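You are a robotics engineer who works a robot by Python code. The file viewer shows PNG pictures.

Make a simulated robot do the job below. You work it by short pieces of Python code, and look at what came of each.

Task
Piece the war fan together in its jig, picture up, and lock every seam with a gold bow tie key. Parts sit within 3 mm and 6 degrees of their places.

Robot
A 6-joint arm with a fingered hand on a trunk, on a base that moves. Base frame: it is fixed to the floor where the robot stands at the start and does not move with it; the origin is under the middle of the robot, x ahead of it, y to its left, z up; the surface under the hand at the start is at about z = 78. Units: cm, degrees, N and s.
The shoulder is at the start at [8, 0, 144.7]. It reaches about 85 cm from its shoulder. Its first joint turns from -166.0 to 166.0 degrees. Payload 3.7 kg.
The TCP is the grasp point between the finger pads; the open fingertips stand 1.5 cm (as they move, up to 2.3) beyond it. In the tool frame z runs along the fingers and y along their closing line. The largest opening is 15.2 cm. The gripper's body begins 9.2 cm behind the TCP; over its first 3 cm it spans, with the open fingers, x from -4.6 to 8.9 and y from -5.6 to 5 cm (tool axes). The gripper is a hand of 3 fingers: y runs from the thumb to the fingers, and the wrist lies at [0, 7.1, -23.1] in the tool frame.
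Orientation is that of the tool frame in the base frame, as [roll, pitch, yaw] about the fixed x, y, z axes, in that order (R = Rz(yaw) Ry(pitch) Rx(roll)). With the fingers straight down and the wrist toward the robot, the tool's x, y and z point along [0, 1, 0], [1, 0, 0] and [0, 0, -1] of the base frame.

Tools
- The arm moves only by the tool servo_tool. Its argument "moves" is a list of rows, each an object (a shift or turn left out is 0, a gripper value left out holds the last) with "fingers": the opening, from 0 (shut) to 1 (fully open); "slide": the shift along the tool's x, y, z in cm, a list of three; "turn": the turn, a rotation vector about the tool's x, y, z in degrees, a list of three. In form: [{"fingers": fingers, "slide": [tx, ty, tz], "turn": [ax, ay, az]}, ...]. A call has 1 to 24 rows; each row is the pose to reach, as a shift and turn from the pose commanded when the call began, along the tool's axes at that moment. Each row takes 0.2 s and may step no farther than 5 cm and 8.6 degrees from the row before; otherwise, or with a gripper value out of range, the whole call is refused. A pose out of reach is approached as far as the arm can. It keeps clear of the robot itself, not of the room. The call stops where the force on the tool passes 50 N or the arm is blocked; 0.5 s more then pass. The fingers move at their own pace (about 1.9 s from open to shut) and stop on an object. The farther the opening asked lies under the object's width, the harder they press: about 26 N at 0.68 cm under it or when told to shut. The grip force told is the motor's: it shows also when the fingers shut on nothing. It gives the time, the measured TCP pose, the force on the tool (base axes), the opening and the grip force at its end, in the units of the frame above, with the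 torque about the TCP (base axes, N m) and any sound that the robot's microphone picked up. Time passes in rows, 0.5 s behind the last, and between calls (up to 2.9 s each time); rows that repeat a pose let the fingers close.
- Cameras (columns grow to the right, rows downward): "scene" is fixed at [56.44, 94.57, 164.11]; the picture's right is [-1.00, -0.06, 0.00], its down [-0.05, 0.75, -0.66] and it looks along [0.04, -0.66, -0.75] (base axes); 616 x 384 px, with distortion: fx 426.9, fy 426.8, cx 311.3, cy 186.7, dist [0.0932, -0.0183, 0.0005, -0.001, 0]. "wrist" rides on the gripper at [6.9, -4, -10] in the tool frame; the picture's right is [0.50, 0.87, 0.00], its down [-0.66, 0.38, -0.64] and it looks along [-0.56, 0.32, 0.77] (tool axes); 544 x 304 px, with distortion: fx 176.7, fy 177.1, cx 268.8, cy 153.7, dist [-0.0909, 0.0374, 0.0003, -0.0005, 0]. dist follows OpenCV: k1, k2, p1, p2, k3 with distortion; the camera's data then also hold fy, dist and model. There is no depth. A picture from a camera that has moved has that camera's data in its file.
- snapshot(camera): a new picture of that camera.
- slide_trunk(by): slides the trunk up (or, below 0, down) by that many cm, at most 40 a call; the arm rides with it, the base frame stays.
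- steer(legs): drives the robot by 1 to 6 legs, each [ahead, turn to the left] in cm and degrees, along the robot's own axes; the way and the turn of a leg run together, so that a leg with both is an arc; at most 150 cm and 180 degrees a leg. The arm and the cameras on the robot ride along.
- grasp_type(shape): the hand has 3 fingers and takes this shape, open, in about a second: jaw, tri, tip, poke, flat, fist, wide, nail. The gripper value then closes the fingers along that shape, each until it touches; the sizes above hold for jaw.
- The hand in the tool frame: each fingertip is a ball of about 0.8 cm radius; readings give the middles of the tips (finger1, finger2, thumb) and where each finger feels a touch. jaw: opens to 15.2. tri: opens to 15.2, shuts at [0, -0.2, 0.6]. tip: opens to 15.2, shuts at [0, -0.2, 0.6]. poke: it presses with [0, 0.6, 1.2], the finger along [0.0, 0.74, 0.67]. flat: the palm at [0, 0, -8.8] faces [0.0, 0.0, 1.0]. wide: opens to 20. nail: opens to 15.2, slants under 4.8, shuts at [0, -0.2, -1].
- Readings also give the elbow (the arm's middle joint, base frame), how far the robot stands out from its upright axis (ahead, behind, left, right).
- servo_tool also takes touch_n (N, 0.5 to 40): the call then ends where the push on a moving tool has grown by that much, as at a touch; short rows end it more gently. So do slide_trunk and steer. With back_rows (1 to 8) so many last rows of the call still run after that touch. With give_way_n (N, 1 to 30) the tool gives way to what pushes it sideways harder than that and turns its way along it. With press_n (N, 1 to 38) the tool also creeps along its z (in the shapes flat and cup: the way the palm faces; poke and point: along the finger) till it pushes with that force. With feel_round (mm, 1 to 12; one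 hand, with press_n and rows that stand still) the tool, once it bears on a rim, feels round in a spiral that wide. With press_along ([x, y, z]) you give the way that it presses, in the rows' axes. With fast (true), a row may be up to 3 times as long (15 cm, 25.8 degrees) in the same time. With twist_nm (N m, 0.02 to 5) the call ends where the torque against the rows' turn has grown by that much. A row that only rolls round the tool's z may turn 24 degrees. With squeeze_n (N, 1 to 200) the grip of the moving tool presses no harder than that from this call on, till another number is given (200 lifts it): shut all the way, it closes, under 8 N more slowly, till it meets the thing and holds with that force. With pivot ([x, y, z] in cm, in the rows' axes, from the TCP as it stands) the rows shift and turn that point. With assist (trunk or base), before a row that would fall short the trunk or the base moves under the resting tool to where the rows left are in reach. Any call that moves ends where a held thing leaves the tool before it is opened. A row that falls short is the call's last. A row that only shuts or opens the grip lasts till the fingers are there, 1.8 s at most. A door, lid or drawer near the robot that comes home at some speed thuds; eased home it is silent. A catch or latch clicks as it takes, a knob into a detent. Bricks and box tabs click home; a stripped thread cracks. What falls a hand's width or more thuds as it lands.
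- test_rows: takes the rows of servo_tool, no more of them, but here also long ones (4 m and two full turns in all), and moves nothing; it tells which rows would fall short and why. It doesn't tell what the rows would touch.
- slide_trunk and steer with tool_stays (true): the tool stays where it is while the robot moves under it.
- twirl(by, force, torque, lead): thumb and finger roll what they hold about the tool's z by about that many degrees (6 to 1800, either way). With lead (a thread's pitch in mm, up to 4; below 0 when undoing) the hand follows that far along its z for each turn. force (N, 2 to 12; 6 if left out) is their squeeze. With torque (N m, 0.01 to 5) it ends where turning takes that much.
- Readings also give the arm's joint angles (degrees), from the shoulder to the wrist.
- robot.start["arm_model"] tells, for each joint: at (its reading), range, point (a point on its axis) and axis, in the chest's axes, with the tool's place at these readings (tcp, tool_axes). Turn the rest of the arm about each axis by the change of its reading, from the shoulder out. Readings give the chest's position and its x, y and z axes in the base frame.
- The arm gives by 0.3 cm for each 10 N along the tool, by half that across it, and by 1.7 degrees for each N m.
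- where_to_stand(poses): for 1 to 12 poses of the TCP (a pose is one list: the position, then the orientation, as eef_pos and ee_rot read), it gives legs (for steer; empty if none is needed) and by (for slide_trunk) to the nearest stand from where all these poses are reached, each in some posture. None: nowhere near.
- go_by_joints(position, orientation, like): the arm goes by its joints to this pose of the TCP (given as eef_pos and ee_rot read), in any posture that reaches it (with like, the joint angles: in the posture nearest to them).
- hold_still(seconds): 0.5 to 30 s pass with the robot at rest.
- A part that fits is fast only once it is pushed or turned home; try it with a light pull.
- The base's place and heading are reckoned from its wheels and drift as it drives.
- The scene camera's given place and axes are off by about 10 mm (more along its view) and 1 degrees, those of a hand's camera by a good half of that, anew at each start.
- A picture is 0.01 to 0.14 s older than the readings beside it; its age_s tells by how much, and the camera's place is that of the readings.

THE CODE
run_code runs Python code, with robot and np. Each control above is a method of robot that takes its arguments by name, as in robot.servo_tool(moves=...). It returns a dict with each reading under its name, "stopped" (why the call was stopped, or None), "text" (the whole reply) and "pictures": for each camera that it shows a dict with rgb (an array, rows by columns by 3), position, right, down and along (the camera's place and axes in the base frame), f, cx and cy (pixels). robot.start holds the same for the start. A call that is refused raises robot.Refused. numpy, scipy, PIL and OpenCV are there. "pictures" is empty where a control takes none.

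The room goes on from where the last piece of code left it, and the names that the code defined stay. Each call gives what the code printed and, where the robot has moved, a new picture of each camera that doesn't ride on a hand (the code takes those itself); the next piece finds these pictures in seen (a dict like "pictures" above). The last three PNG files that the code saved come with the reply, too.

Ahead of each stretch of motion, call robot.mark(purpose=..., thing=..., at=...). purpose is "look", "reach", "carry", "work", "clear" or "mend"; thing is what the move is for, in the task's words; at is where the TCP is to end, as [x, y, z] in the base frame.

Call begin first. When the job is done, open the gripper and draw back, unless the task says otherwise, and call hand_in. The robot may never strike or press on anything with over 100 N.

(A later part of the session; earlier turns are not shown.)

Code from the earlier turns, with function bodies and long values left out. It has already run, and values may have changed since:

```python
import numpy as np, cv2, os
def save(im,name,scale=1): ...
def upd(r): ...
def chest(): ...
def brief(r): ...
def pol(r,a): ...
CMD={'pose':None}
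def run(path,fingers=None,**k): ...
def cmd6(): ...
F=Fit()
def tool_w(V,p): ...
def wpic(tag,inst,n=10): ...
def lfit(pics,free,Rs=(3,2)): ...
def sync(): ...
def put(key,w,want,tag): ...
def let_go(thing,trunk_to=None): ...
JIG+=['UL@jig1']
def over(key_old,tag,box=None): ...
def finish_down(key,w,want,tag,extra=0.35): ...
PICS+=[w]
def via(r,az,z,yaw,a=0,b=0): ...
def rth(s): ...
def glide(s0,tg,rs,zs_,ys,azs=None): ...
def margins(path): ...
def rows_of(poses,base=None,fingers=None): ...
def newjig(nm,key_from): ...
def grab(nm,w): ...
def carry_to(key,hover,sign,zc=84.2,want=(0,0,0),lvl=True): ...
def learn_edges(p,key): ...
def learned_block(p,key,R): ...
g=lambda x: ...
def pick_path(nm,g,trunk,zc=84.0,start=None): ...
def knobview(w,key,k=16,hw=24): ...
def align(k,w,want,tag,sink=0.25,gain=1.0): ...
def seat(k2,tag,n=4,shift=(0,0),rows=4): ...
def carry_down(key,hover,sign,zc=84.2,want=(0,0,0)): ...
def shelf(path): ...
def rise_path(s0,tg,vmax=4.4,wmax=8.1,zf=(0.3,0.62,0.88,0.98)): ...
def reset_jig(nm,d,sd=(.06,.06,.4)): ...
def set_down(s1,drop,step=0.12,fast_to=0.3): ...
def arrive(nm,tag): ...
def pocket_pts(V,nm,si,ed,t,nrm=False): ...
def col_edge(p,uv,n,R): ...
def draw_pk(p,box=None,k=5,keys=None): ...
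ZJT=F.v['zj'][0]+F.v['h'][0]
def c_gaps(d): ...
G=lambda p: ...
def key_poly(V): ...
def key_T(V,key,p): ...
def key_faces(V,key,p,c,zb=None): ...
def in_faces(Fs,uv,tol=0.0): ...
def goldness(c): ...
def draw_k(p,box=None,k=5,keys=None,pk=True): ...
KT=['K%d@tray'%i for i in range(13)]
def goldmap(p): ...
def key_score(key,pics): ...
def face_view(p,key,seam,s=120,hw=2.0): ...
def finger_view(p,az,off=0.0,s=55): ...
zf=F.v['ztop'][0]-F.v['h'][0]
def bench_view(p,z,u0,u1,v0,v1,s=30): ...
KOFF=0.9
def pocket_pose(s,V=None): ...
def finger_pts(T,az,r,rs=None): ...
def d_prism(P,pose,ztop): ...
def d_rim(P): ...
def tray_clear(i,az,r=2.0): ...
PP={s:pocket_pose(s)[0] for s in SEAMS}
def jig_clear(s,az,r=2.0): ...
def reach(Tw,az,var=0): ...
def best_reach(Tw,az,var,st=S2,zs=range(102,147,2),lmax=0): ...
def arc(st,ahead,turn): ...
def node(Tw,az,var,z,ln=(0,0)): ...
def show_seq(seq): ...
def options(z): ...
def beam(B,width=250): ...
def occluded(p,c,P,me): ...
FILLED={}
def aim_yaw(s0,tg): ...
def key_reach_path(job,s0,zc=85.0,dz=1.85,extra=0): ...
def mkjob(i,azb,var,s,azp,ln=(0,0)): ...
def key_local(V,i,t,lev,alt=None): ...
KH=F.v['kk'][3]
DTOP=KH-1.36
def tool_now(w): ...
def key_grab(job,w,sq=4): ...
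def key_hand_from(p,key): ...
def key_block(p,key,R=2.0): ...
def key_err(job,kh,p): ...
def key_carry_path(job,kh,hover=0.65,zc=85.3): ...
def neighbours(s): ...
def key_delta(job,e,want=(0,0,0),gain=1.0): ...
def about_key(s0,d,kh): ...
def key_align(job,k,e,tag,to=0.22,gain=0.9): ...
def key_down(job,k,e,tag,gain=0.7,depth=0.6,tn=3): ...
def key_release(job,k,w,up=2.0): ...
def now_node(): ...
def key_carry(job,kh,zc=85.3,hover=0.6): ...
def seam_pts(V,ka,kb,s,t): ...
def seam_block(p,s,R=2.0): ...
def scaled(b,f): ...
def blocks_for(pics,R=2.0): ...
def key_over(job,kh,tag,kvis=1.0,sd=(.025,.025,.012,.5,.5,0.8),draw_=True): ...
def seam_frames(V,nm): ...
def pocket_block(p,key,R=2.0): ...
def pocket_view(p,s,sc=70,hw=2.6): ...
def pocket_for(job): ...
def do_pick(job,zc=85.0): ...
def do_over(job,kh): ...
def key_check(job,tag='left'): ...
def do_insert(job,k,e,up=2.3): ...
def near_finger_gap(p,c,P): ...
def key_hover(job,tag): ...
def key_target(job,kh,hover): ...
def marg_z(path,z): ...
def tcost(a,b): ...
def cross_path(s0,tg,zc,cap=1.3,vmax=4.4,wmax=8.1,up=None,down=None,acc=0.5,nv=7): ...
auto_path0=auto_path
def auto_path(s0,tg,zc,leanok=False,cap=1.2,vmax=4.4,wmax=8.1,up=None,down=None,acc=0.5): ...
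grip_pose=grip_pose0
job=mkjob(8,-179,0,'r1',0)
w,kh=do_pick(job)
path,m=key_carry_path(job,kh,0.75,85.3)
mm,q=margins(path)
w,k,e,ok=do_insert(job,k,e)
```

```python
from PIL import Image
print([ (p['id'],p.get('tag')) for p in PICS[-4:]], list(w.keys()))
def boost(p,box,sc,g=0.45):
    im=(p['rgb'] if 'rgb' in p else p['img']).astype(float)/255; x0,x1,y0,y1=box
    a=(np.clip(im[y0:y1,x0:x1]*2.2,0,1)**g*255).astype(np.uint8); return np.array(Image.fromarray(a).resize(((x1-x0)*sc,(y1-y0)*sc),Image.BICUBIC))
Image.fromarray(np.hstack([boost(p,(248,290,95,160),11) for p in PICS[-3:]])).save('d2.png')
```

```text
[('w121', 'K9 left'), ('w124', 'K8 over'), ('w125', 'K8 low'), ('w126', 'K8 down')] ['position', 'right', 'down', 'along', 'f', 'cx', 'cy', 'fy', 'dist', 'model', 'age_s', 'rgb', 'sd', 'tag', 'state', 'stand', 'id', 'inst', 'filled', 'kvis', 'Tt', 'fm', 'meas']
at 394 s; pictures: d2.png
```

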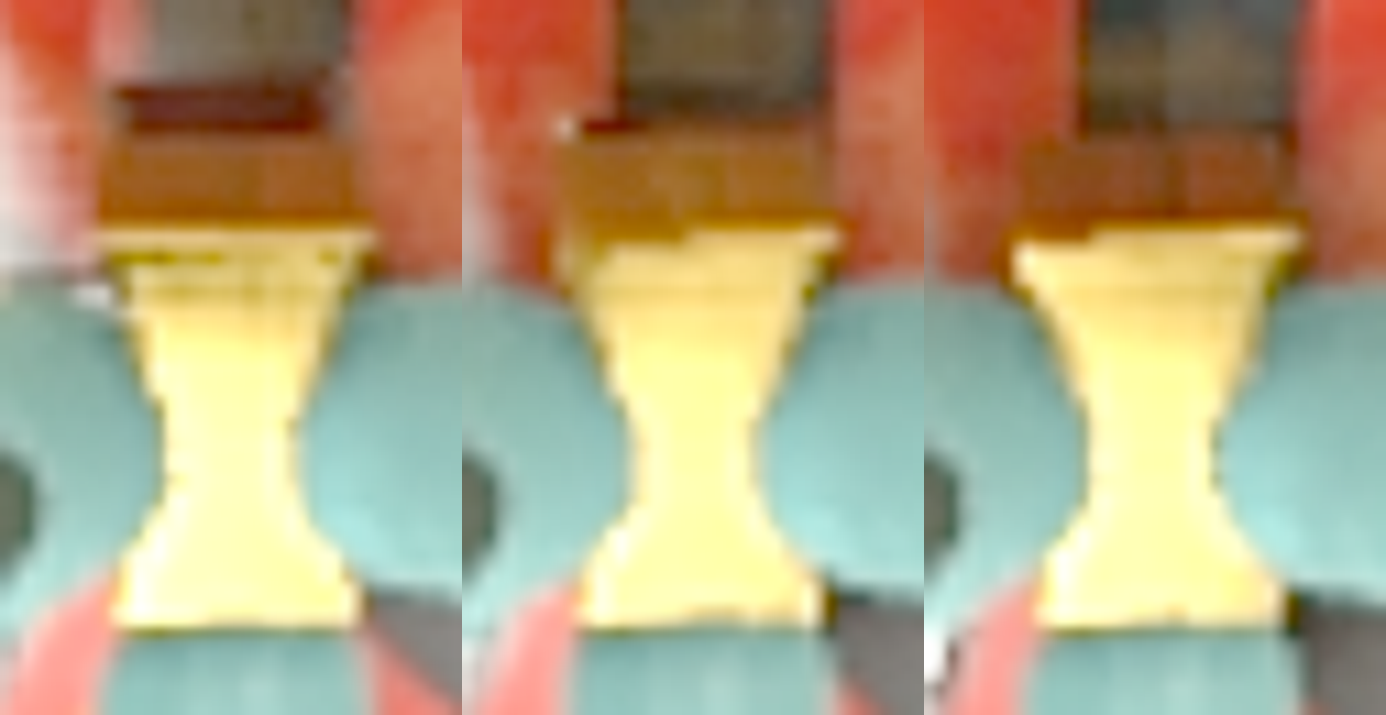

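```python
robot.mark(purpose='carry',thing='gold bow tie key',at=[60.5,61.4,82.45])
def key_retry(job,k,ee,down=0.36):
    sync(); s0=cmd6(); s1=about_key(s0,key_delta(job,np.array(ee),gain=1.0),k)
    path=np.array([s0+(s1-s0)*0.5+np.r_[0,0,0.12,0,0,0],s1+np.r_[0,0,0.1,0,0,0]]+[s1-np.r_[0,0,d,0,0,0] for d in np.arange(0.0,down+0.01,0.12)])
    r=run(path,touch_n=4); print(r.get('touch')); return key_over(job,k,'K%d down again'%job['i'],kvis=0.7)
w,k,e=key_retry(job,k,[0.08,0.04,0,0]); print('tips over the fan %.2f'%(tool_w(F.v,w)[0][2]-1.58-ZJT))
```

```text
{'stopped': None, 'time': 395.9, 'eef_pos': [60.38, 61.48, 82.44], 'ee_rot': [-180.0, 0.2, -16.0], 'wrist_force': [0.6, -0.1, -0.4], 'torque': [0.01, -0.02, 0.01], 'gripper_width': 1.19, 'grip_force': 3.0, 'joint angles': [-23.6, 38.1, 0.0, 69.0, 17.4, -70.9, 154.1]}
[[0.72, 0.25, 0.57], [-0.57, 0.43, 0.59], [0.18, -0.81, 0.53]]
it 3 rms 0.76 n 703
it 1 rms 0.7 n 710
in hand change [ 0.01 -0.02  0.    0.01 -0.14 -0.48] n 39
K8 down again err [-0.02  0.   -0.14 -0.52] halves [0.04 0.04]
tips over the fan -0.04
at 396 s; pictures: scene, d1.png
```

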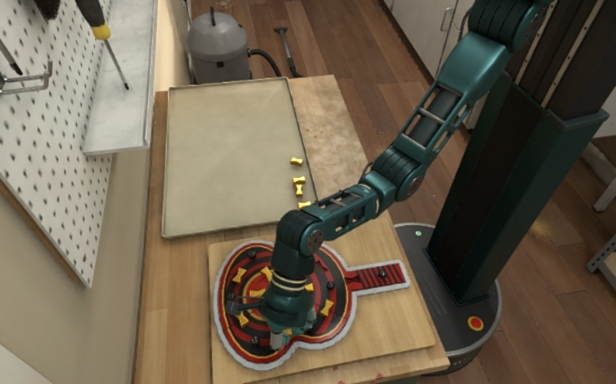

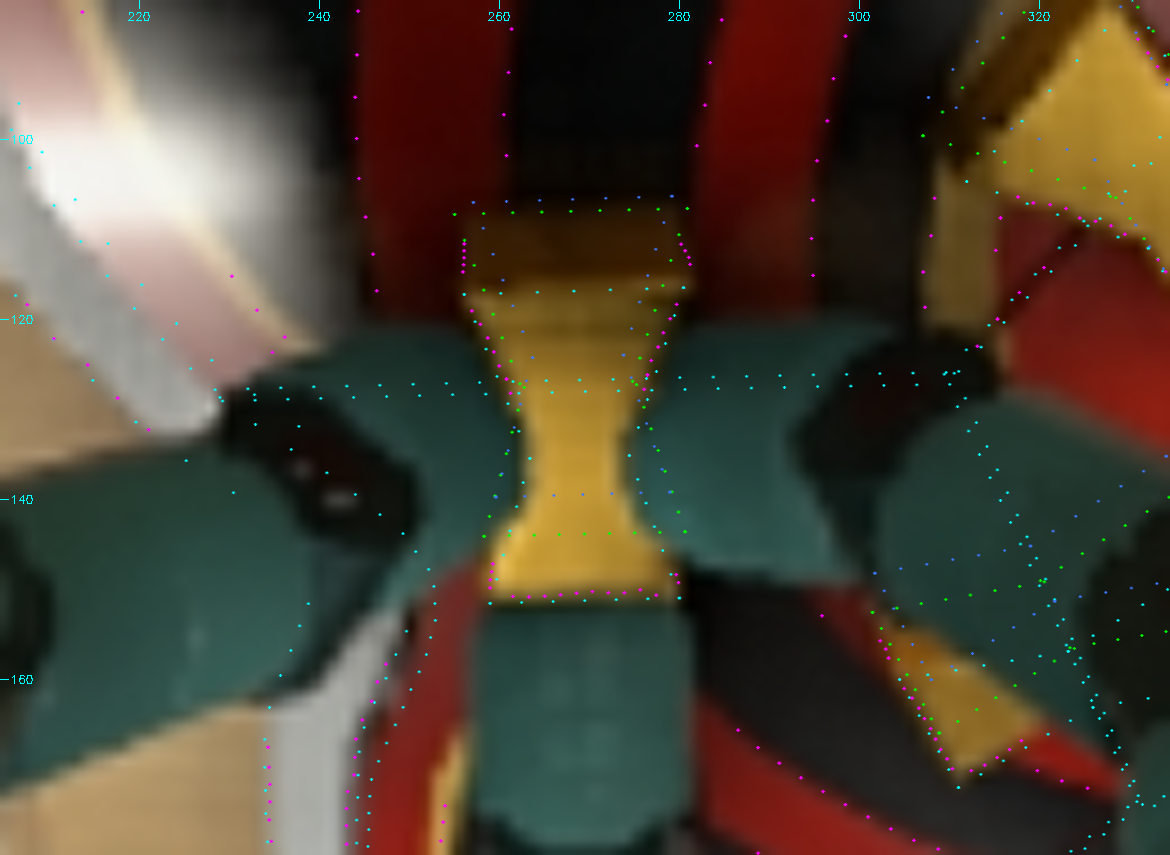

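```python
w=key_release(job,k,w,up=2.3)
for z in (134,136,138,139,140,141,142,143,144):
    o=[]
    for i,azb,var in ((1,-179,-120),(3,-179,-120),(4,150,-120),(2,-99,120),(3,-179,120)):
        az=mkjob(i,azb,var,'h',0)['az']; a=node(np.r_[F.v[KT[i]][:2]-pol(KOFF,az),zf+KH-DTOP+0.6],az,var,z); o.append('K%d/%d %.1f(%d)'%(i,var,a['m'],a['j7']))
    for s,azb,var in (('r4',175,-120),('h',-179,-120),('r3',119,-120),('c4',-126,120),('r3',-61,120)):
        az=mkjob(1,0,var,s,azb)['azp']; a=node(np.r_[PP[s][:2]-pol(KOFF,az),ZJT+1.6],az,var,z); o.append('%s %.1f(%d)'%(s,a['m'],a['j7']))
    print(z,*o)
for r_ in (1.2,1.6,1.75,2.0): print(r_,jig_clear('c4',mkjob(1,0,0,'c4',-126)['azp'],r_))
sync(); s0=cmd6(); print(shelf(np.array([s0+np.r_[0,0,d,0,0,0] for d in (0,8,16)])))
```

```text
{'stopped': None, 'time': 398.3, 'eef_pos': [60.48, 61.53, 84.73], 'ee_rot': [-180.0, 0.2, -16.0], 'wrist_force': [0.4, -0.9, 0.6], 'torque': [-0.03, -0.02, -0.03], 'gripper_width': 2.45, 'grip_force': 0.2, 'joint angles': [-23.6, 38.9, 0.0, 72.4, 17.0, -74.9, 155.4]}
[]
it 3 rms 0.72 n 765
key vs pocket [-0.02 -0.  ] 1.2 foot depth 0.82 +- 0.06
134 K1/-120 -2.7(63) K3/-120 -4.1(51) K4/-120 -0.9(68) K2/120 3.0(92) K3/120 2.5(163) r4 3.1(77) h 2.9(96) r3 7.0(141) c4 8.3(144) r3 2.3(90)
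136 K1/-120 -1.5(60) K3/-120 -2.9(48) K4/-120 0.3(65) K2/120 4.0(89) K3/120 2.8(162) r4 2.0(74) h 3.9(93) r3 8.0(140) c4 8.7(142) r3 3.4(87)
138 K1/-120 -0.3(58) K3/-120 -1.5(46) K4/-120 1.5(62) K2/120 5.1(86) K3/120 3.1(161) r4 1.0(70) h 5.0(91) r3 9.0(138) c4 7.5(140) r3 4.5(84)
139 K1/-120 0.3(56) K3/-120 -0.8(44) K4/-120 2.2(60) K2/120 5.7(84) K3/120 3.3(161) r4 0.4(67) h 5.5(89) r3 9.0(137) c4 6.9(139) r3 5.0(83)
140 K1/-120 1.0(55) K3/-120 -0.1(43) K4/-120 2.9(59) K2/120 6.3(83) K3/120 3.5(160) r4 -0.1(61) h 6.1(88) r3 9.0(136) c4 6.3(138) r3 5.6(81)
141 K1/-120 1.7(53) K3/-120 0.7(42) K4/-120 3.3(57) K2/120 6.9(81) K3/120 3.6(160) r4 -0.7(61) h 6.7(86) r3 9.0(134) c4 5.7(136) r3 5.8(80)
142 K1/-120 2.4(52) K3/-120 1.5(40) K4/-120 2.6(56) K2/120 6.7(80) K3/120 3.8(159) r4 -1.3(60) h 7.2(85) r3 9.0(133) c4 5.0(135) r3 5.1(78)
143 K1/-120 3.1(50) K3/-120 1.8(39) K4/-120 2.0(54) K2/120 6.0(78) K3/120 4.0(158) r4 -1.9(60) h 6.6(83) r3 9.0(132) c4 4.3(133) r3 4.4(76)
144 K1/-120 2.6(49) K3/-120 1.2(37) K4/-120 1.3(52) K2/120 5.2(77) K3/120 4.3(157) r4 -2.5(59) h 5.9(81) r3 8.3(131) c4 3.7(132) r3 3.8(75)
1.2 (np.float64(0.6669780910011675), {})
1.6 (np.float64(0.38115912930111195), {})
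1.75 (np.float64(0.2720732167700063), {})
2.0 (np.float64(0.0960809041153401), {})
[13.76381506  7.49794176  6.1237907 ]
at 398 s; pictures: scene, d3.png
```

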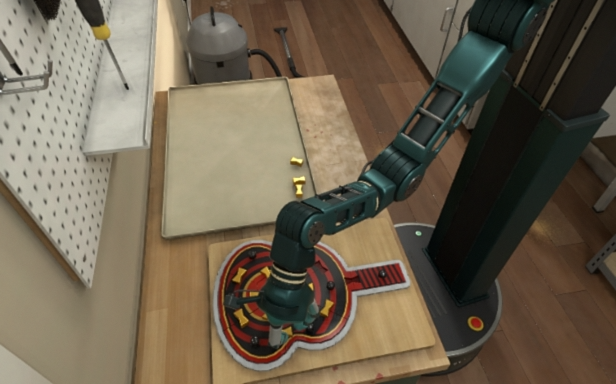

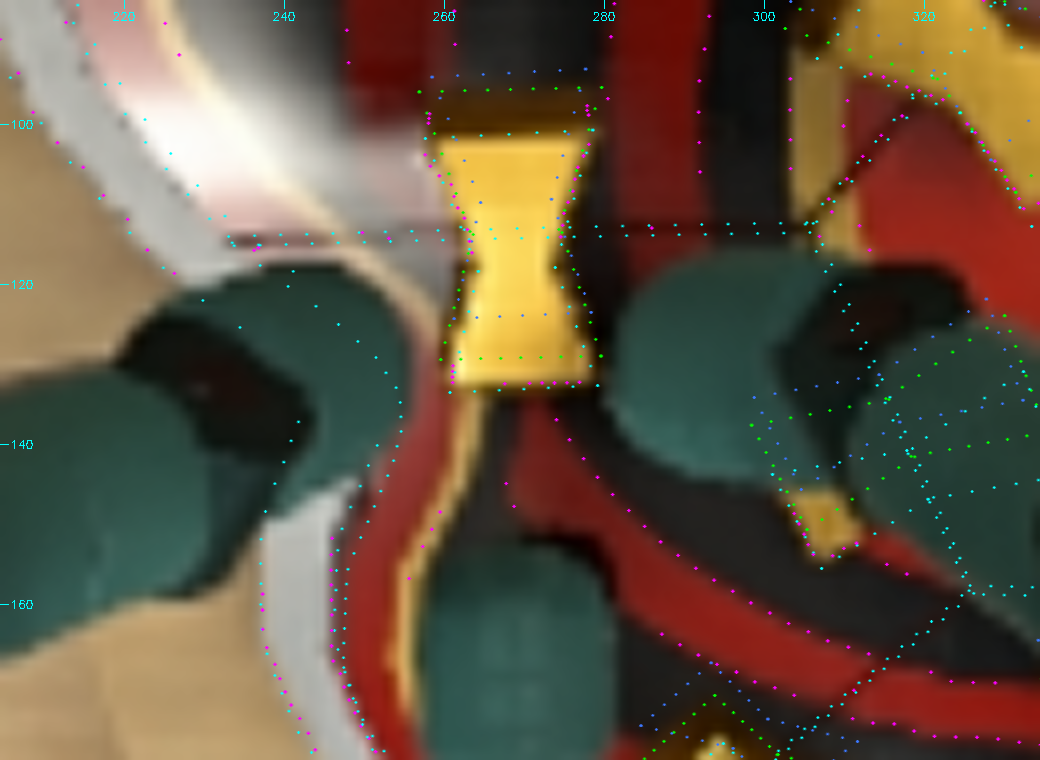

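```python
job=mkjob(4,150,-120,'r4',175); print(jig_clear('r4',job['azp']), pocket_pose('r4'), tray_clear(4,job['az']))
tg=grip_pose(4,job['az'],-120); robot.mark(purpose='reach',thing='gold bow tie key',at=[float(tg[0]),float(tg[1]),80.5])
r=upd(robot.slide_trunk(by=float(137.8-chest()[0][2]))); CMD['pose']=None; brief(r); print(chest()[0])
sync(); s0=cmd6(); tg=aim_yaw(s0,grip_pose(job['i'],job['az'],job['var'],job['ln'],2.0))
path,m=auto_path(s0,tg,85.0,False,vmax=4.4,wmax=8.2,down=[tg+np.r_[0,0,1.0,0,0,0]]); mm,q=margins(path); print(np.c_[path,mm,shelf(path),q[:,[0,1,3,4,5,6]]].round(1))
```

```text
(np.float64(0.8274907599860485), {}) (array([67.0278703 , 43.89176646,  9.78606694]), array([0.01034968, 0.00443197])) (np.float64(0.7874625693942893), {})
{'stopped': None, 'time': 400.3, 'eef_pos': [60.38, 61.52, 96.66], 'ee_rot': [179.9, 0.2, -16.0], 'wrist_force': [0.0, -0.2, -0.1], 'torque': [-0.02, 0.02, 0.01], 'gripper_width': 2.45, 'grip_force': 0.0, 'joint angles': [-23.6, 38.9, 0.0, 72.4, 17.0, -74.9, 155.4]}
[ 18.12  14.14 137.76]
shape [0. 0. 0. 0. 0. 0. 0. 0. 0.] worst margin 0.44
n 15 reach margin 6.5 j6 min -113.7 j7 153..66 (max abs 153) elbow z 108.1 j2max 38 j4 67..78
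cross: worst margin 0.43, most lean 1 largest joint step [6. 3. 0. 5. 3. 5. 9.] shelf 5.9
n 14 reach margin 6.5 j6 min -113.7 j7 153..66 (max abs 153) elbow z 107.0 j2max 38 j4 67..87
[[  61.    59.8   96.7  -15.2   -0.1   -0.2    6.2    6.1  -21.8   37.5   75.4   18.3  -77.2  153.4]
 [  62.1   56.5   96.7  -13.6   -0.    -0.     7.5    5.9  -18.    34.9   80.3   21.3  -81.   149.4]
 [  63.2   52.6   95.7  -11.7   -0.1    0.1    9.4    6.2  -13.2   31.7   84.1   24.7  -83.9  143.9]
 [  64.    49.2   93.2  -10.    -0.2    0.2   10.5    7.3   -9.1   28.4   84.3   27.7  -83.4  137.6]
 [  64.8   45.2   91.8   -7.9   -0.3    0.3    9.7    8.5   -4.    25.8   85.8   30.8  -85.8  131.2]
 [  65.5   41.1   90.6   -5.6   -0.4    0.4    8.8    9.7    1.5   23.6   86.7   33.8  -88.6  124.5]
 [  66.    37.    89.4   -3.3   -0.6    0.5    7.8   11.1    7.    22.    86.6   36.3  -91.5  117.3]
 [  66.4   32.9   88.1   -0.8   -0.7    0.5    6.8   12.6   12.7   21.    85.5   38.2  -94.5  109.8]
 [  66.6   28.8   86.7    1.9   -0.7    0.6    5.8   14.4   18.3   20.5   83.4   39.5  -97.5  101.7]
 [  66.7   24.7   85.4    4.9   -0.7    0.6    4.8   16.2   24.    20.6   80.2   40.  -100.6   93.3]
 [  66.6   20.3   85.1    8.2   -0.6    0.5    3.1   17.5   29.9   21.5   78.3   40.  -105.7   85.5]
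 [  66.2   16.1   84.8   12.2   -0.4    0.3    1.4   19.2   35.6   22.9   75.3   39.  -110.7   76.8]
 [  65.5   12.8   84.    15.6   -0.     0.     0.4   21.1   39.9   24.1   71.4   37.  -113.7   68.8]
 [  65.4   12.3   82.5   16.1    0.     0.     1.2   22.3   40.5   24.5   67.4   35.9 -111.5   65.7]]
at 400 s; pictures: scene
```

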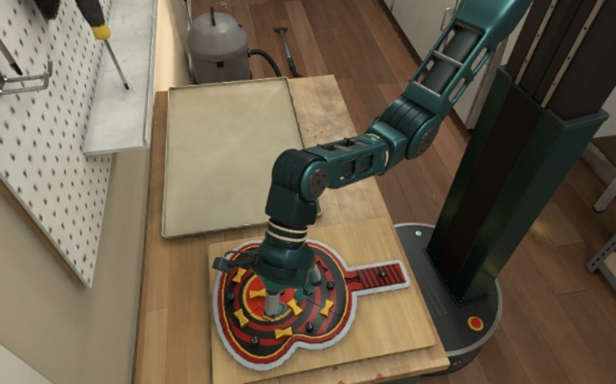

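```python
wv=wpic('high view',JIG); wv['filled']=list(FILLED); F.sd[wv['id']]=np.array([.15,.15,.15,.1,.1,.15]); PICS.append(wv)
Image.fromarray(wv['rgb']).resize((1088,608),Image.BICUBIC).save('d3.png')
def auto_path(s0,tg,zc,leanok=False,cap=1.2,vmax=4.4,wmax=8.1,up=None,down=None,acc=0.5):
    _,q=margins(np.array([s0,tg]))
    if q[0,6]*q[1,6]>0:
        path,m=auto_path0(s0,tg,zc,leanok,cap,vmax,wmax,up,down,acc)
        if m>0.41: return path,m
    return cross_path(s0,tg,zc,1.3,vmax,wmax,up,down,acc)
w,kh=do_pick(job)
path,m=key_carry_path(job,kh,0.75,85.3); print(m,shelf(path).min()); mm,q=margins(path); print(np.c_[path,mm,q[:,[0,1,3,4,5,6]]].round(1))
```

```text
Traceback (most recent call last):
  File "code195", line 2, in <module>
    Image.fromarray(wv['rgb']).resize((1088,608),Image.BICUBIC).save('d3.png')
    ~~~~~~~~~~~~~~~^^^^^^^^^^^
TypeError: Cannot handle this data type: (1, 1, 3), <f4
at 400 s; pictures: none, as the robot has not moved
```

```python
Image.fromarray(np.clip(wv['rgb'],0,255).astype(np.uint8)).resize((1088,608),Image.BICUBIC).save('d3.png')
def auto_path(s0,tg,zc,leanok=False,cap=1.2,vmax=4.4,wmax=8.1,up=None,down=None,acc=0.5):
    _,q=margins(np.array([s0,tg]))
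    if q[0,6]*q[1,6]>0:
        path,m=auto_path0(s0,tg,zc,leanok,cap,vmax,wmax,up,down,acc)
        if m>0.41: return path,m
    return cross_path(s0,tg,zc,1.3,vmax,wmax,up,down,acc)
w,kh=do_pick(job)
path,m=key_carry_path(job,kh,0.75,85.3); print(m,shelf(path).min()); mm,q=margins(path); print(np.c_[path,mm,q[:,[0,1,3,4,5,6]]].round(1))
```

```text
shape [0. 0. 0. 0. 0. 0. 0. 0. 0.] worst margin 0.44
n 15 reach margin 6.5 j6 min -113.7 j7 153..66 (max abs 153) elbow z 108.1 j2max 38 j4 67..78
{'stopped': None, 'time': 403.8, 'eef_pos': [65.59, 12.32, 82.47], 'ee_rot': [179.8, -0.4, 16.0], 'wrist_force': [0.5, 0.0, 0.4], 'torque': [-0.01, -0.03, 0.03], 'gripper_width': 2.45, 'grip_force': 0.0, 'joint angles': [40.5, 24.5, 0.0, 67.5, 36.0, -111.3, 65.5]}
it 3 rms 0.59 n 197
K4@tray [ 66.04  11.51 -15.3 ] +- [0.03 0.03 0.52]
w130 [ 0.08  0.02  0.14 -0.06 -0.05 -0.07] +- [0.04 0.02 0.03 0.09 0.1  0.11]
shift [-0.2  -0.19 -2.17 -0.15  0.    0.  ]
n 6 reach margin 5.2 j6 min -111.2 j7 65..62 (max abs 65) elbow z 108.2 j2max 25 j4 62..67
{'stopped': None, 'time': 405.2, 'eef_pos': [65.38, 12.12, 80.19], 'ee_rot': [179.8, -0.4, 16.0], 'wrist_force': [-0.7, 0.1, 0.0], 'torque': [0.01, -0.03, 0.01], 'gripper_width': 2.45, 'grip_force': 0.0, 'joint angles': [40.8, 24.9, 0.0, 62.2, 34.9, -107.4, 62.3]}
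{'stopped': None, 'time': 406.3, 'eef_pos': [65.37, 12.12, 80.15], 'ee_rot': [179.9, -0.4, 16.0], 'wrist_force': [-0.6, -0.6, 1.3], 'torque': [-0.02, -0.01, 0.0], 'gripper_width': 1.08, 'grip_force': 3.7, 'joint angles': [40.8, 24.9, 0.0, 62.0, 34.8, -107.3, 62.2]}
[[1.02, 0.64, 0.57], [-1.14, 0.69, 0.63], [0.05, -1.42, 0.56]] [[0.48, 0.25, 0.56], [-0.7, 0.17, 0.56], [-0.24, -0.75, 0.65]]
it 2 rms 0.71 n 168
K4@tray2 [ 65.84  11.49 -14.99] +- [0.02 0.02 0.56]
w131 [ 0.03  0.05  0.22 -0.   -0.05 -0.08] +- [0.02 0.01 0.02 0.08 0.1  0.07]
in hand [ -0.95  -0.47   0.24   0.09  -0.4  -29.79]
shape [ 1.7  1.3  0.9  0.4 -0.  -0.  -0.  -0.  -0.1] worst margin 0.84
n 11 reach margin 1.6 j6 min -112.5 j7 66..73 (max abs 75) elbow z 108.1 j2max 41 j4 40..68
0.8351892159330939 13.105789339208062
[[  65.3   12.1   80.6   16.     0.     0.     2.4   40.8   24.9   62.6   34.9 -107.9   62.8]
 [  65.3   12.1   81.2   16.     0.     0.     2.    40.8   24.7   64.2   35.2 -109.1   63.7]
 [  65.3   12.1   82.7   16.    -0.     0.     1.    40.8   24.3   68.2   36.  -112.    65.9]
 [  67.1   13.7   84.3   17.4   -0.     0.     0.8   38.    27.1   67.    36.7 -112.5   68. ]
 [  68.9   17.3   85.    20.3   -0.     0.1    1.4   33.    30.    63.5   37.1 -110.8   69.4]
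 [  69.6   21.4   85.3   23.4   -0.     0.1    2.    27.7   31.3   61.8   37.5 -109.    71. ]
 [  69.7   25.6   85.3   26.5   -0.     0.2    2.6   22.4   32.1   60.4   37.9 -107.2   72.4]
 [  69.6   29.8   85.3   29.5   -0.1    0.2    3.4   17.2   33.5   57.8   38.1 -104.9   73.4]
 [  69.5   34.    85.3   32.6   -0.1    0.3    3.6   12.2   35.8   53.6   38.1 -102.1   73.8]
 [  68.6   38.    84.9   35.5   -0.1    0.3    2.9    7.2   37.4   49.7   38.2  -99.    73.9]
 [  67.3   42.    84.7   38.4   -0.1    0.4    2.4    2.3   38.9   46.4   38.4  -96.4   74.3]
 [  66.1   44.8   84.7   40.6   -0.1    0.4    2.2   -1.2   39.6   45.    38.6  -94.9   75. ]
 [  66.    45.    83.5   40.8   -0.1    0.4    1.6   -1.6   40.7   40.1   38.5  -91.9   72.7]]
at 406 s; pictures: scene, d3.png, d1.png, d2.png
```

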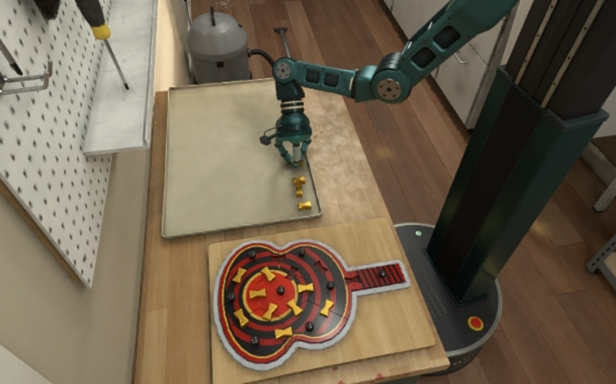

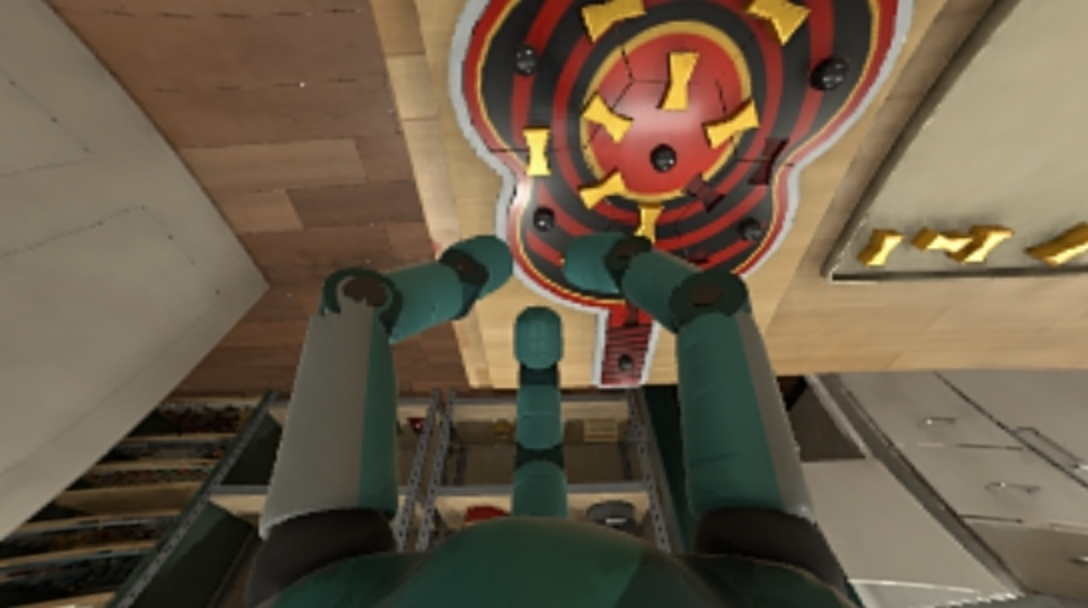

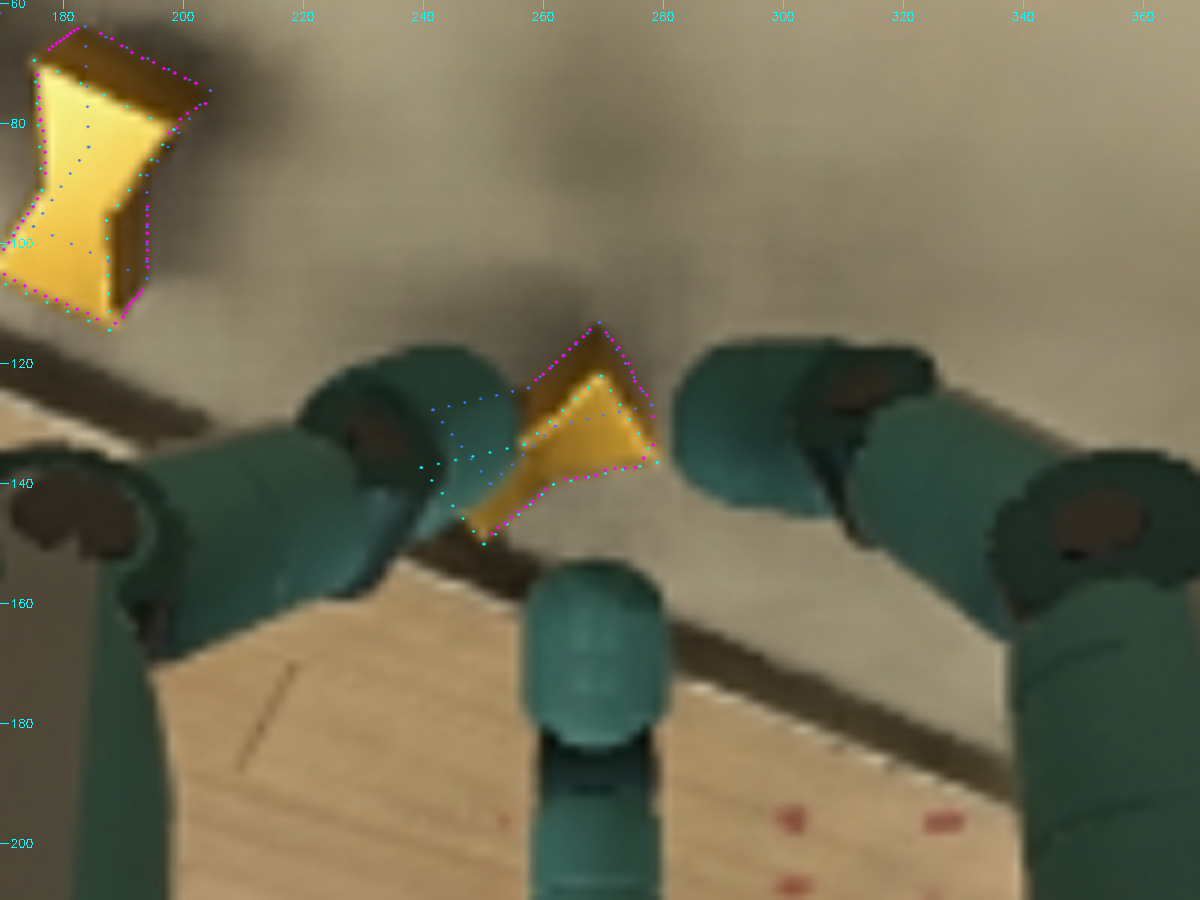

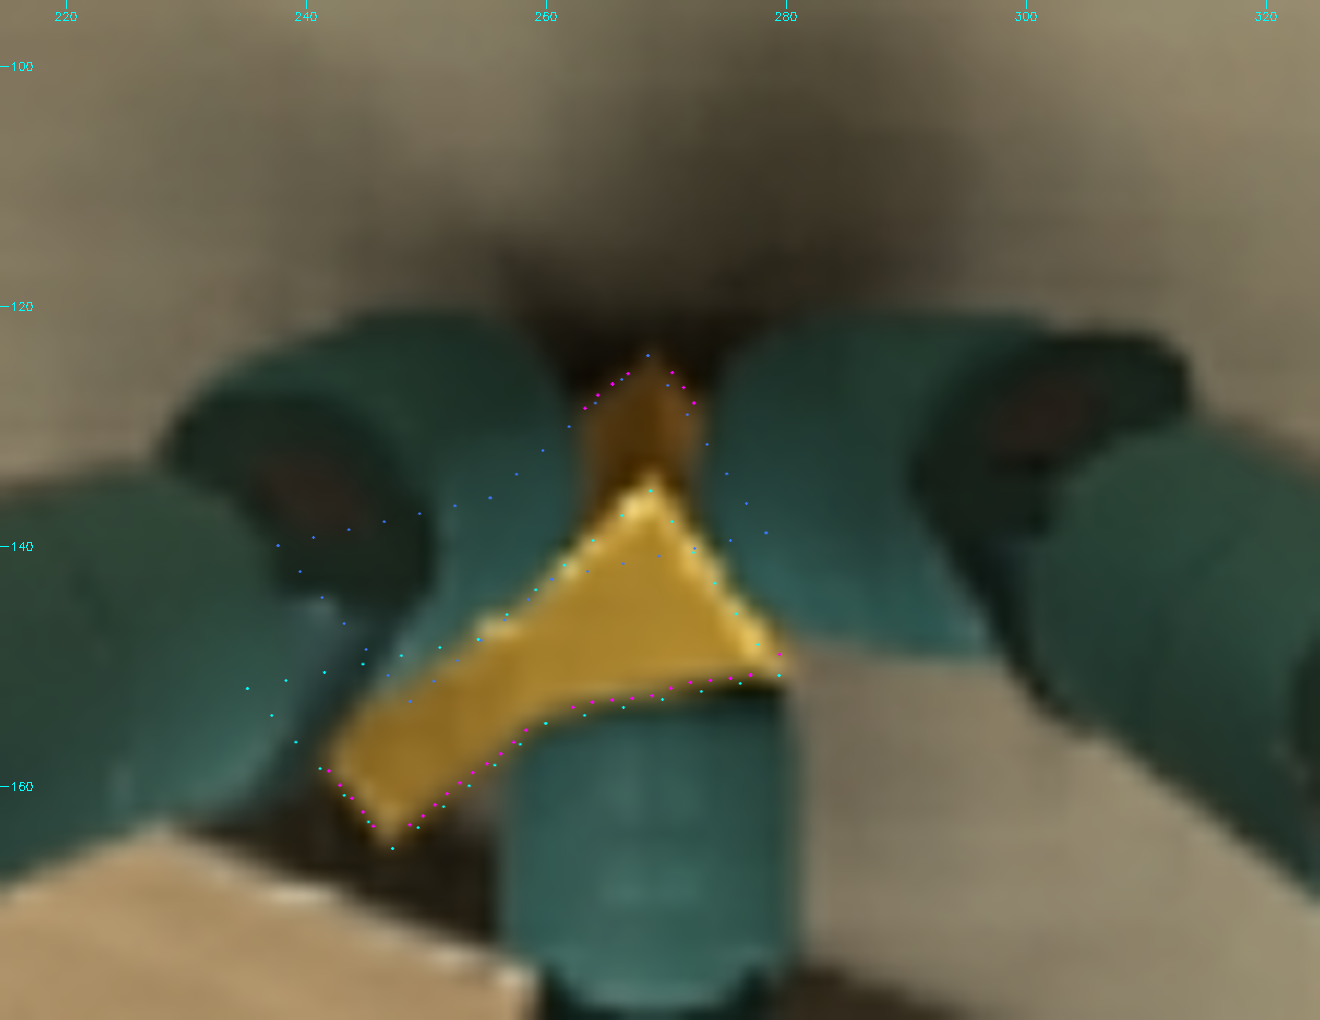

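```python
def do_insert(job,k,e,up=2.3):
    dep=min(0.45,F.v[k][2]+0.1)
    w,k,e=key_down(job,k,e,'K%d down'%job['i'],gain=0.7,depth=dep,tn=4); tips=tool_w(F.v,w)[0][2]-1.58-ZJT; print('tips over the fan %.2f'%tips)
    same=np.abs(F.v[k]-F.m[k])[:2].max()<0.06
    if e[3]<-0.22 and same: w=key_release(job,k,w,up=up); return w,k,e,job['depth']>0.55
    return w,k,e,False
w,k,e=key_carry(job,kh,hover=0.6)
w,k,e=key_align(job,k,e,'K%d low'%job['i'],to=0.25,gain=0.7)
```

```text
shape [ 1.7  1.3  0.9  0.4 -0.  -0.  -0.  -0.  -0.1] worst margin 0.84
n 11 reach margin 1.5 j6 min -112.5 j7 66..72 (max abs 75) elbow z 108.1 j2max 41 j4 39..68
{'stopped': None, 'time': 409.4, 'eef_pos': [66.09, 45.04, 83.46], 'ee_rot': [179.9, -0.5, 40.7], 'wrist_force': [0.2, -0.4, -0.8], 'torque': [0.0, 0.01, 0.02], 'gripper_width': 1.15, 'grip_force': 4.2, 'joint angles': [-1.6, 40.6, 0.0, 40.1, 38.5, -91.5, 72.6]}
it 3 rms 0.79 n 678
it 1 rms 0.79 n 722
in hand change [-0.01  0.03 -0.01 -0.07  0.03  0.22] n 32
K4 over err [-0.02 -0.05  0.14  0.56] halves [0.   0.01]
{'stopped': None, 'time': 410.5, 'eef_pos': [65.97, 44.98, 83.12], 'ee_rot': [179.9, -0.6, 40.7], 'wrist_force': [0.3, 0.0, -0.3], 'torque': [0.02, -0.01, 0.03], 'gripper_width': 1.13, 'grip_force': 3.7, 'joint angles': [-1.6, 40.6, 0.0, 39.4, 38.6, -91.0, 72.1]}
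it 3 rms 0.8 n 659
it 1 rms 0.79 n 711
in hand change [-0.    0.03 -0.01 -0.09 -0.01  0.32] n 33
K4 low err [ 0.04 -0.02  0.34  0.28] halves [-0.   -0.01]
at 410 s; pictures: scene, d1.png
```

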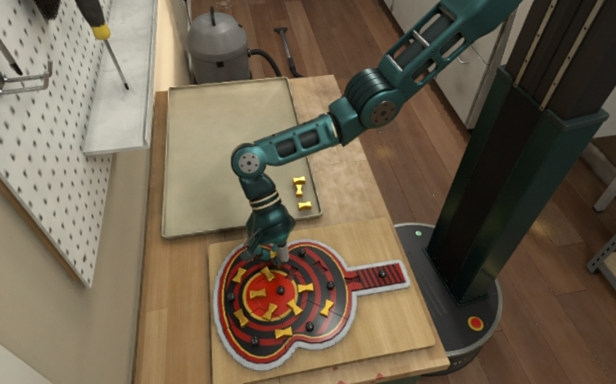

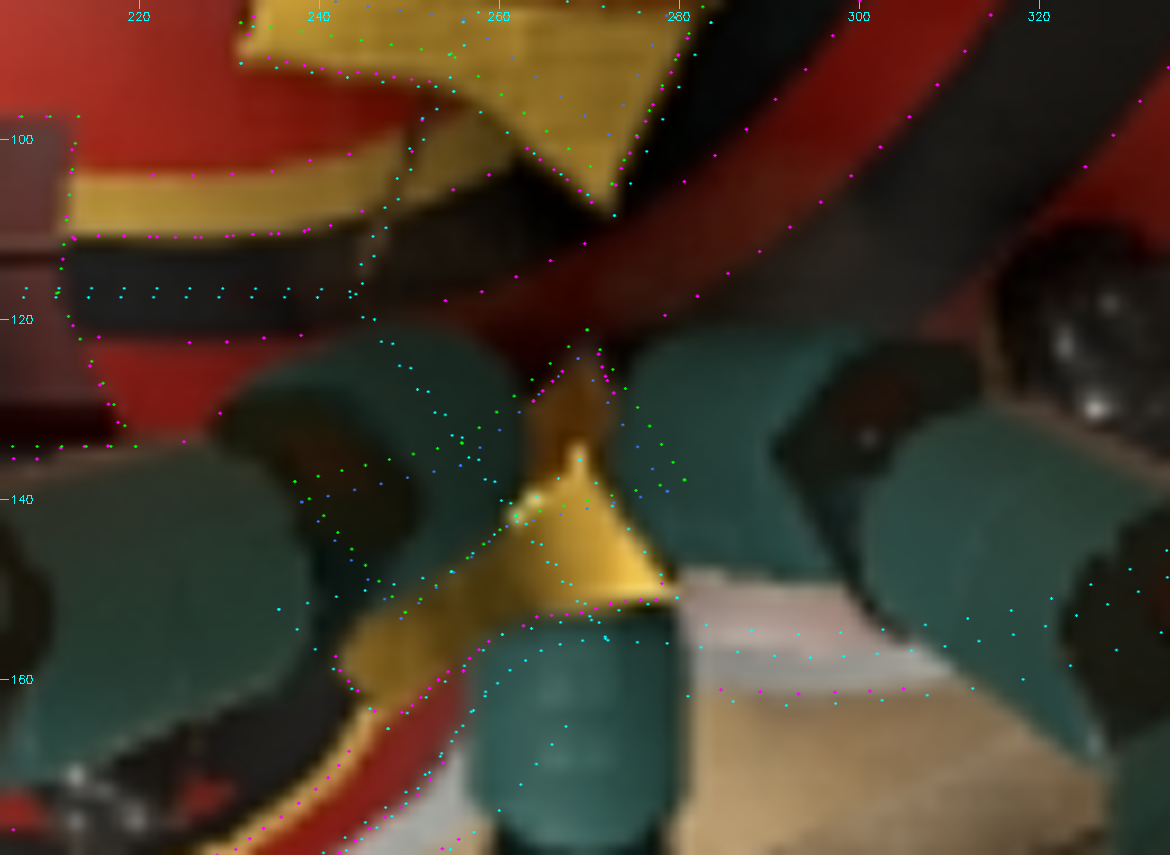

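```python
w,k,e,ok=do_insert(job,k,e); print(ok)
```

```text
{'stopped': None, 'time': 412.0, 'eef_pos': [66.09, 45.05, 82.59], 'ee_rot': [179.9, -0.6, 40.7], 'wrist_force': [0.1, 0.1, -0.4], 'torque': [0.01, 0.01, 0.0], 'gripper_width': 1.19, 'grip_force': 4.0, 'joint angles': [-1.5, 41.6, 0.0, 36.2, 38.5, -89.2, 70.6]}
[[0.52, 0.35, 0.63], [-0.77, 0.23, 0.68], [-0.25, -0.84, 0.63]]
it 3 rms 0.81 n 648
it 1 rms 0.82 n 689
in hand change [-0.05  0.04 -0.01  0.   -0.46  0.86] n 25
K4 down err [ 0.06  0.1   0.96 -0.29] halves [-0.   -0.02]
tips over the fan 0.03
{'stopped': None, 'time': 414.4, 'eef_pos': [66.1, 45.11, 84.66], 'ee_rot': [179.9, -0.6, 40.7], 'wrist_force': [-1.3, 0.9, -0.2], 'torque': [-0.01, -0.01, -0.02], 'gripper_width': 2.37, 'grip_force': 0.1, 'joint angles': [-1.5, 39.3, 0.0, 45.8, 38.7, -94.9, 75.2]}
[]
it 3 rms 0.78 n 749
key vs pocket [ 0.03 -0.01] 1.3 foot depth 0.57 +- 0.09
True
at 414 s; pictures: scene, d1.png, d3.png
```

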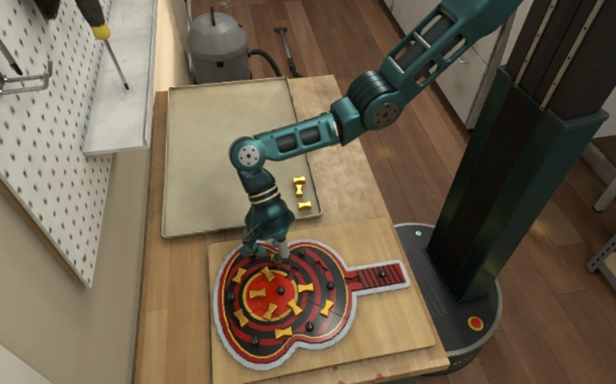

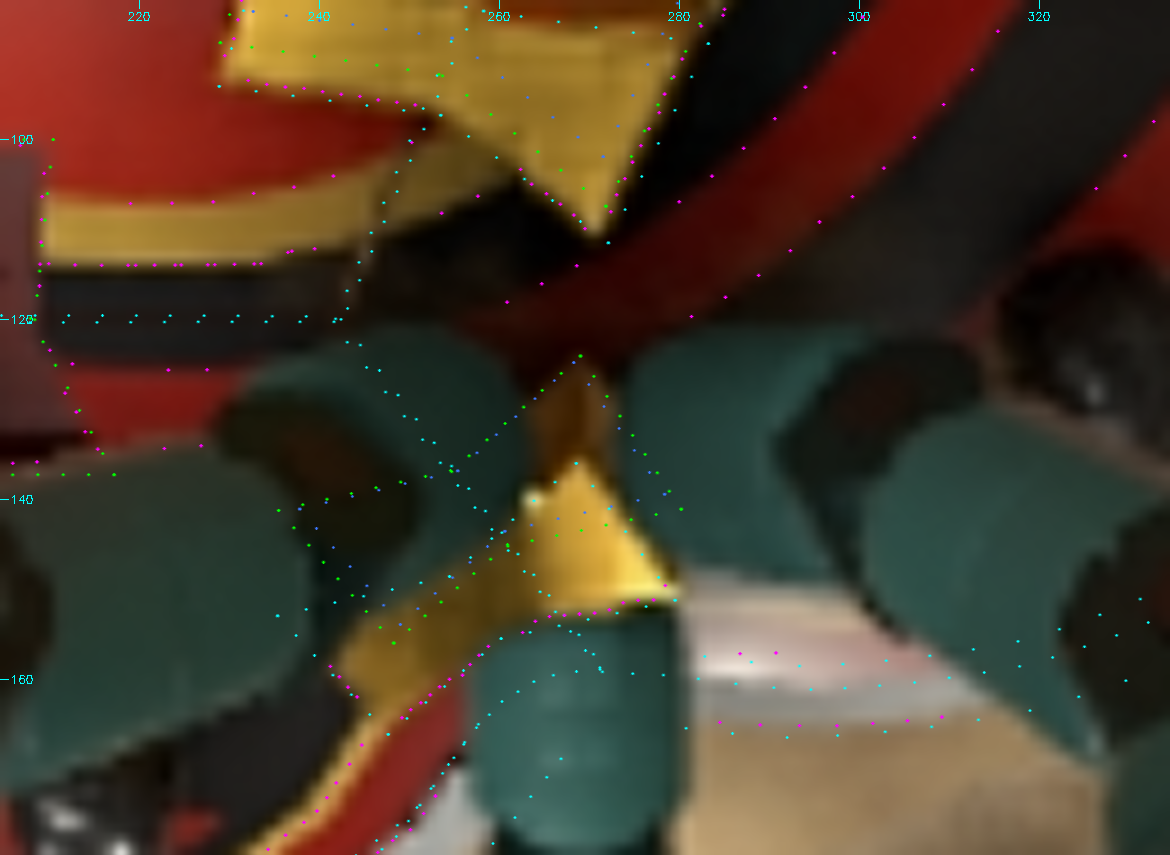

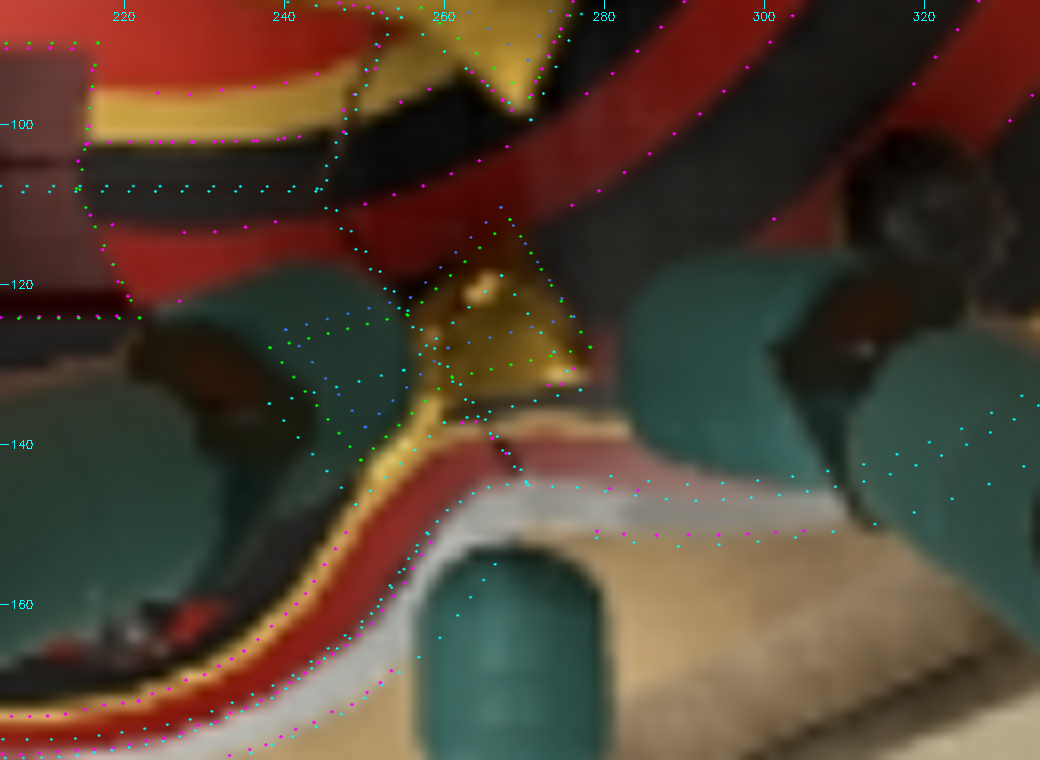

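```python
job=mkjob(1,-179,-120,'h',-179); print(jig_clear('h',job['azp']), pocket_pose('h'), tray_clear(1,job['az']))
tg=grip_pose(1,job['az'],-120); robot.mark(purpose='reach',thing='gold bow tie key',at=[float(tg[0]),float(tg[1]),80.5])
r=upd(robot.slide_trunk(by=float(142.3-chest()[0][2]))); CMD['pose']=None; brief(r); print(chest()[0])
wv=wpic('view r4',JIG); wv['filled']=list(FILLED); F.sd[wv['id']]=np.array([.15,.15,.15,.1,.1,.15]); PICS.append(wv)
lfit([wv,PICS[-2]],['K4@jig'],Rs=(3,2,1.6)); print('K4 depth',ZJT-(F.v['K4@jig'][3]-KH),F.err['K4@jig'])
save(draw_k(wv,(200,330,50,150),9),'d3.png')
sync(); s0=cmd6(); tg=aim_yaw(s0,grip_pose(job['i'],job['az'],job['var'],job['ln'],2.0))
path,m=auto_path(s0,tg,85.0,False,vmax=4.4,wmax=8.2,down=[tg+np.r_[0,0,1.0,0,0,0]]); mm,q=margins(path); print(np.c_[path,mm,shelf(path),q[:,[0,1,3,4,5,6]]].round(1))
```

```text
(np.float64(0.2595624018418766), {}) (array([50.33569073, 47.93056589, 15.47263051]), array([-0.08484572, -0.03878646])) (np.float64(0.5300054335707601), {})
{'stopped': None, 'time': 415.6, 'eef_pos': [66.03, 45.05, 89.36], 'ee_rot': [179.9, -0.6, 40.7], 'wrist_force': [-0.2, -0.6, -0.7], 'torque': [0.0, 0.0, 0.03], 'gripper_width': 2.37, 'grip_force': 0.0, 'joint angles': [-1.6, 39.3, 0.0, 45.8, 38.7, -94.9, 75.2]}
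[ 18.22  14.15 142.41]
it 2 rms 0.76 n 1506
K4 depth 0.7873699906983518 [0.02257236 0.03561372 1.08630006 0.07093031]
shape [0. 0. 0. 0. 0. 0. 0. 0. 0.] worst margin 1.42
n 7 reach margin 2.9 j6 min -110.7 j7 75..55 (max abs 75) elbow z 112.0 j2max 37 j4 50..65
[[  65.9   43.6   89.4   41.2   -0.1    0.6    2.9    9.9   -0.1   37.3   49.7   38.5  -97.7   75. ]
 [  65.6   40.8   88.7   42.1   -0.1    0.5    3.6   11.2    2.7   34.4   53.5   38.  -100.8   72.6]
 [  65.    37.6   87.    43.2   -0.1    0.4    3.9   13.4    6.1   31.4   55.2   36.9 -102.6   68.3]
 [  64.1   34.2   85.8   44.4   -0.     0.2    3.1   15.5    9.7   27.9   58.8   35.6 -105.6   64.4]
 [  62.8   30.7   85.2   45.7   -0.     0.1    1.8   17.4   13.5   24.1   63.9   34.2 -109.7   60.9]
 [  61.7   28.4   83.9   46.6   -0.     0.     1.4   19.6   16.3   21.7   65.    32.6 -110.7   56.8]
 [  61.6   28.2   82.5   46.7    0.     0.     2.4   20.7   16.5   22.2   61.    31.9 -107.9   54.6]]
at 416 s; pictures: scene, d3.png
```

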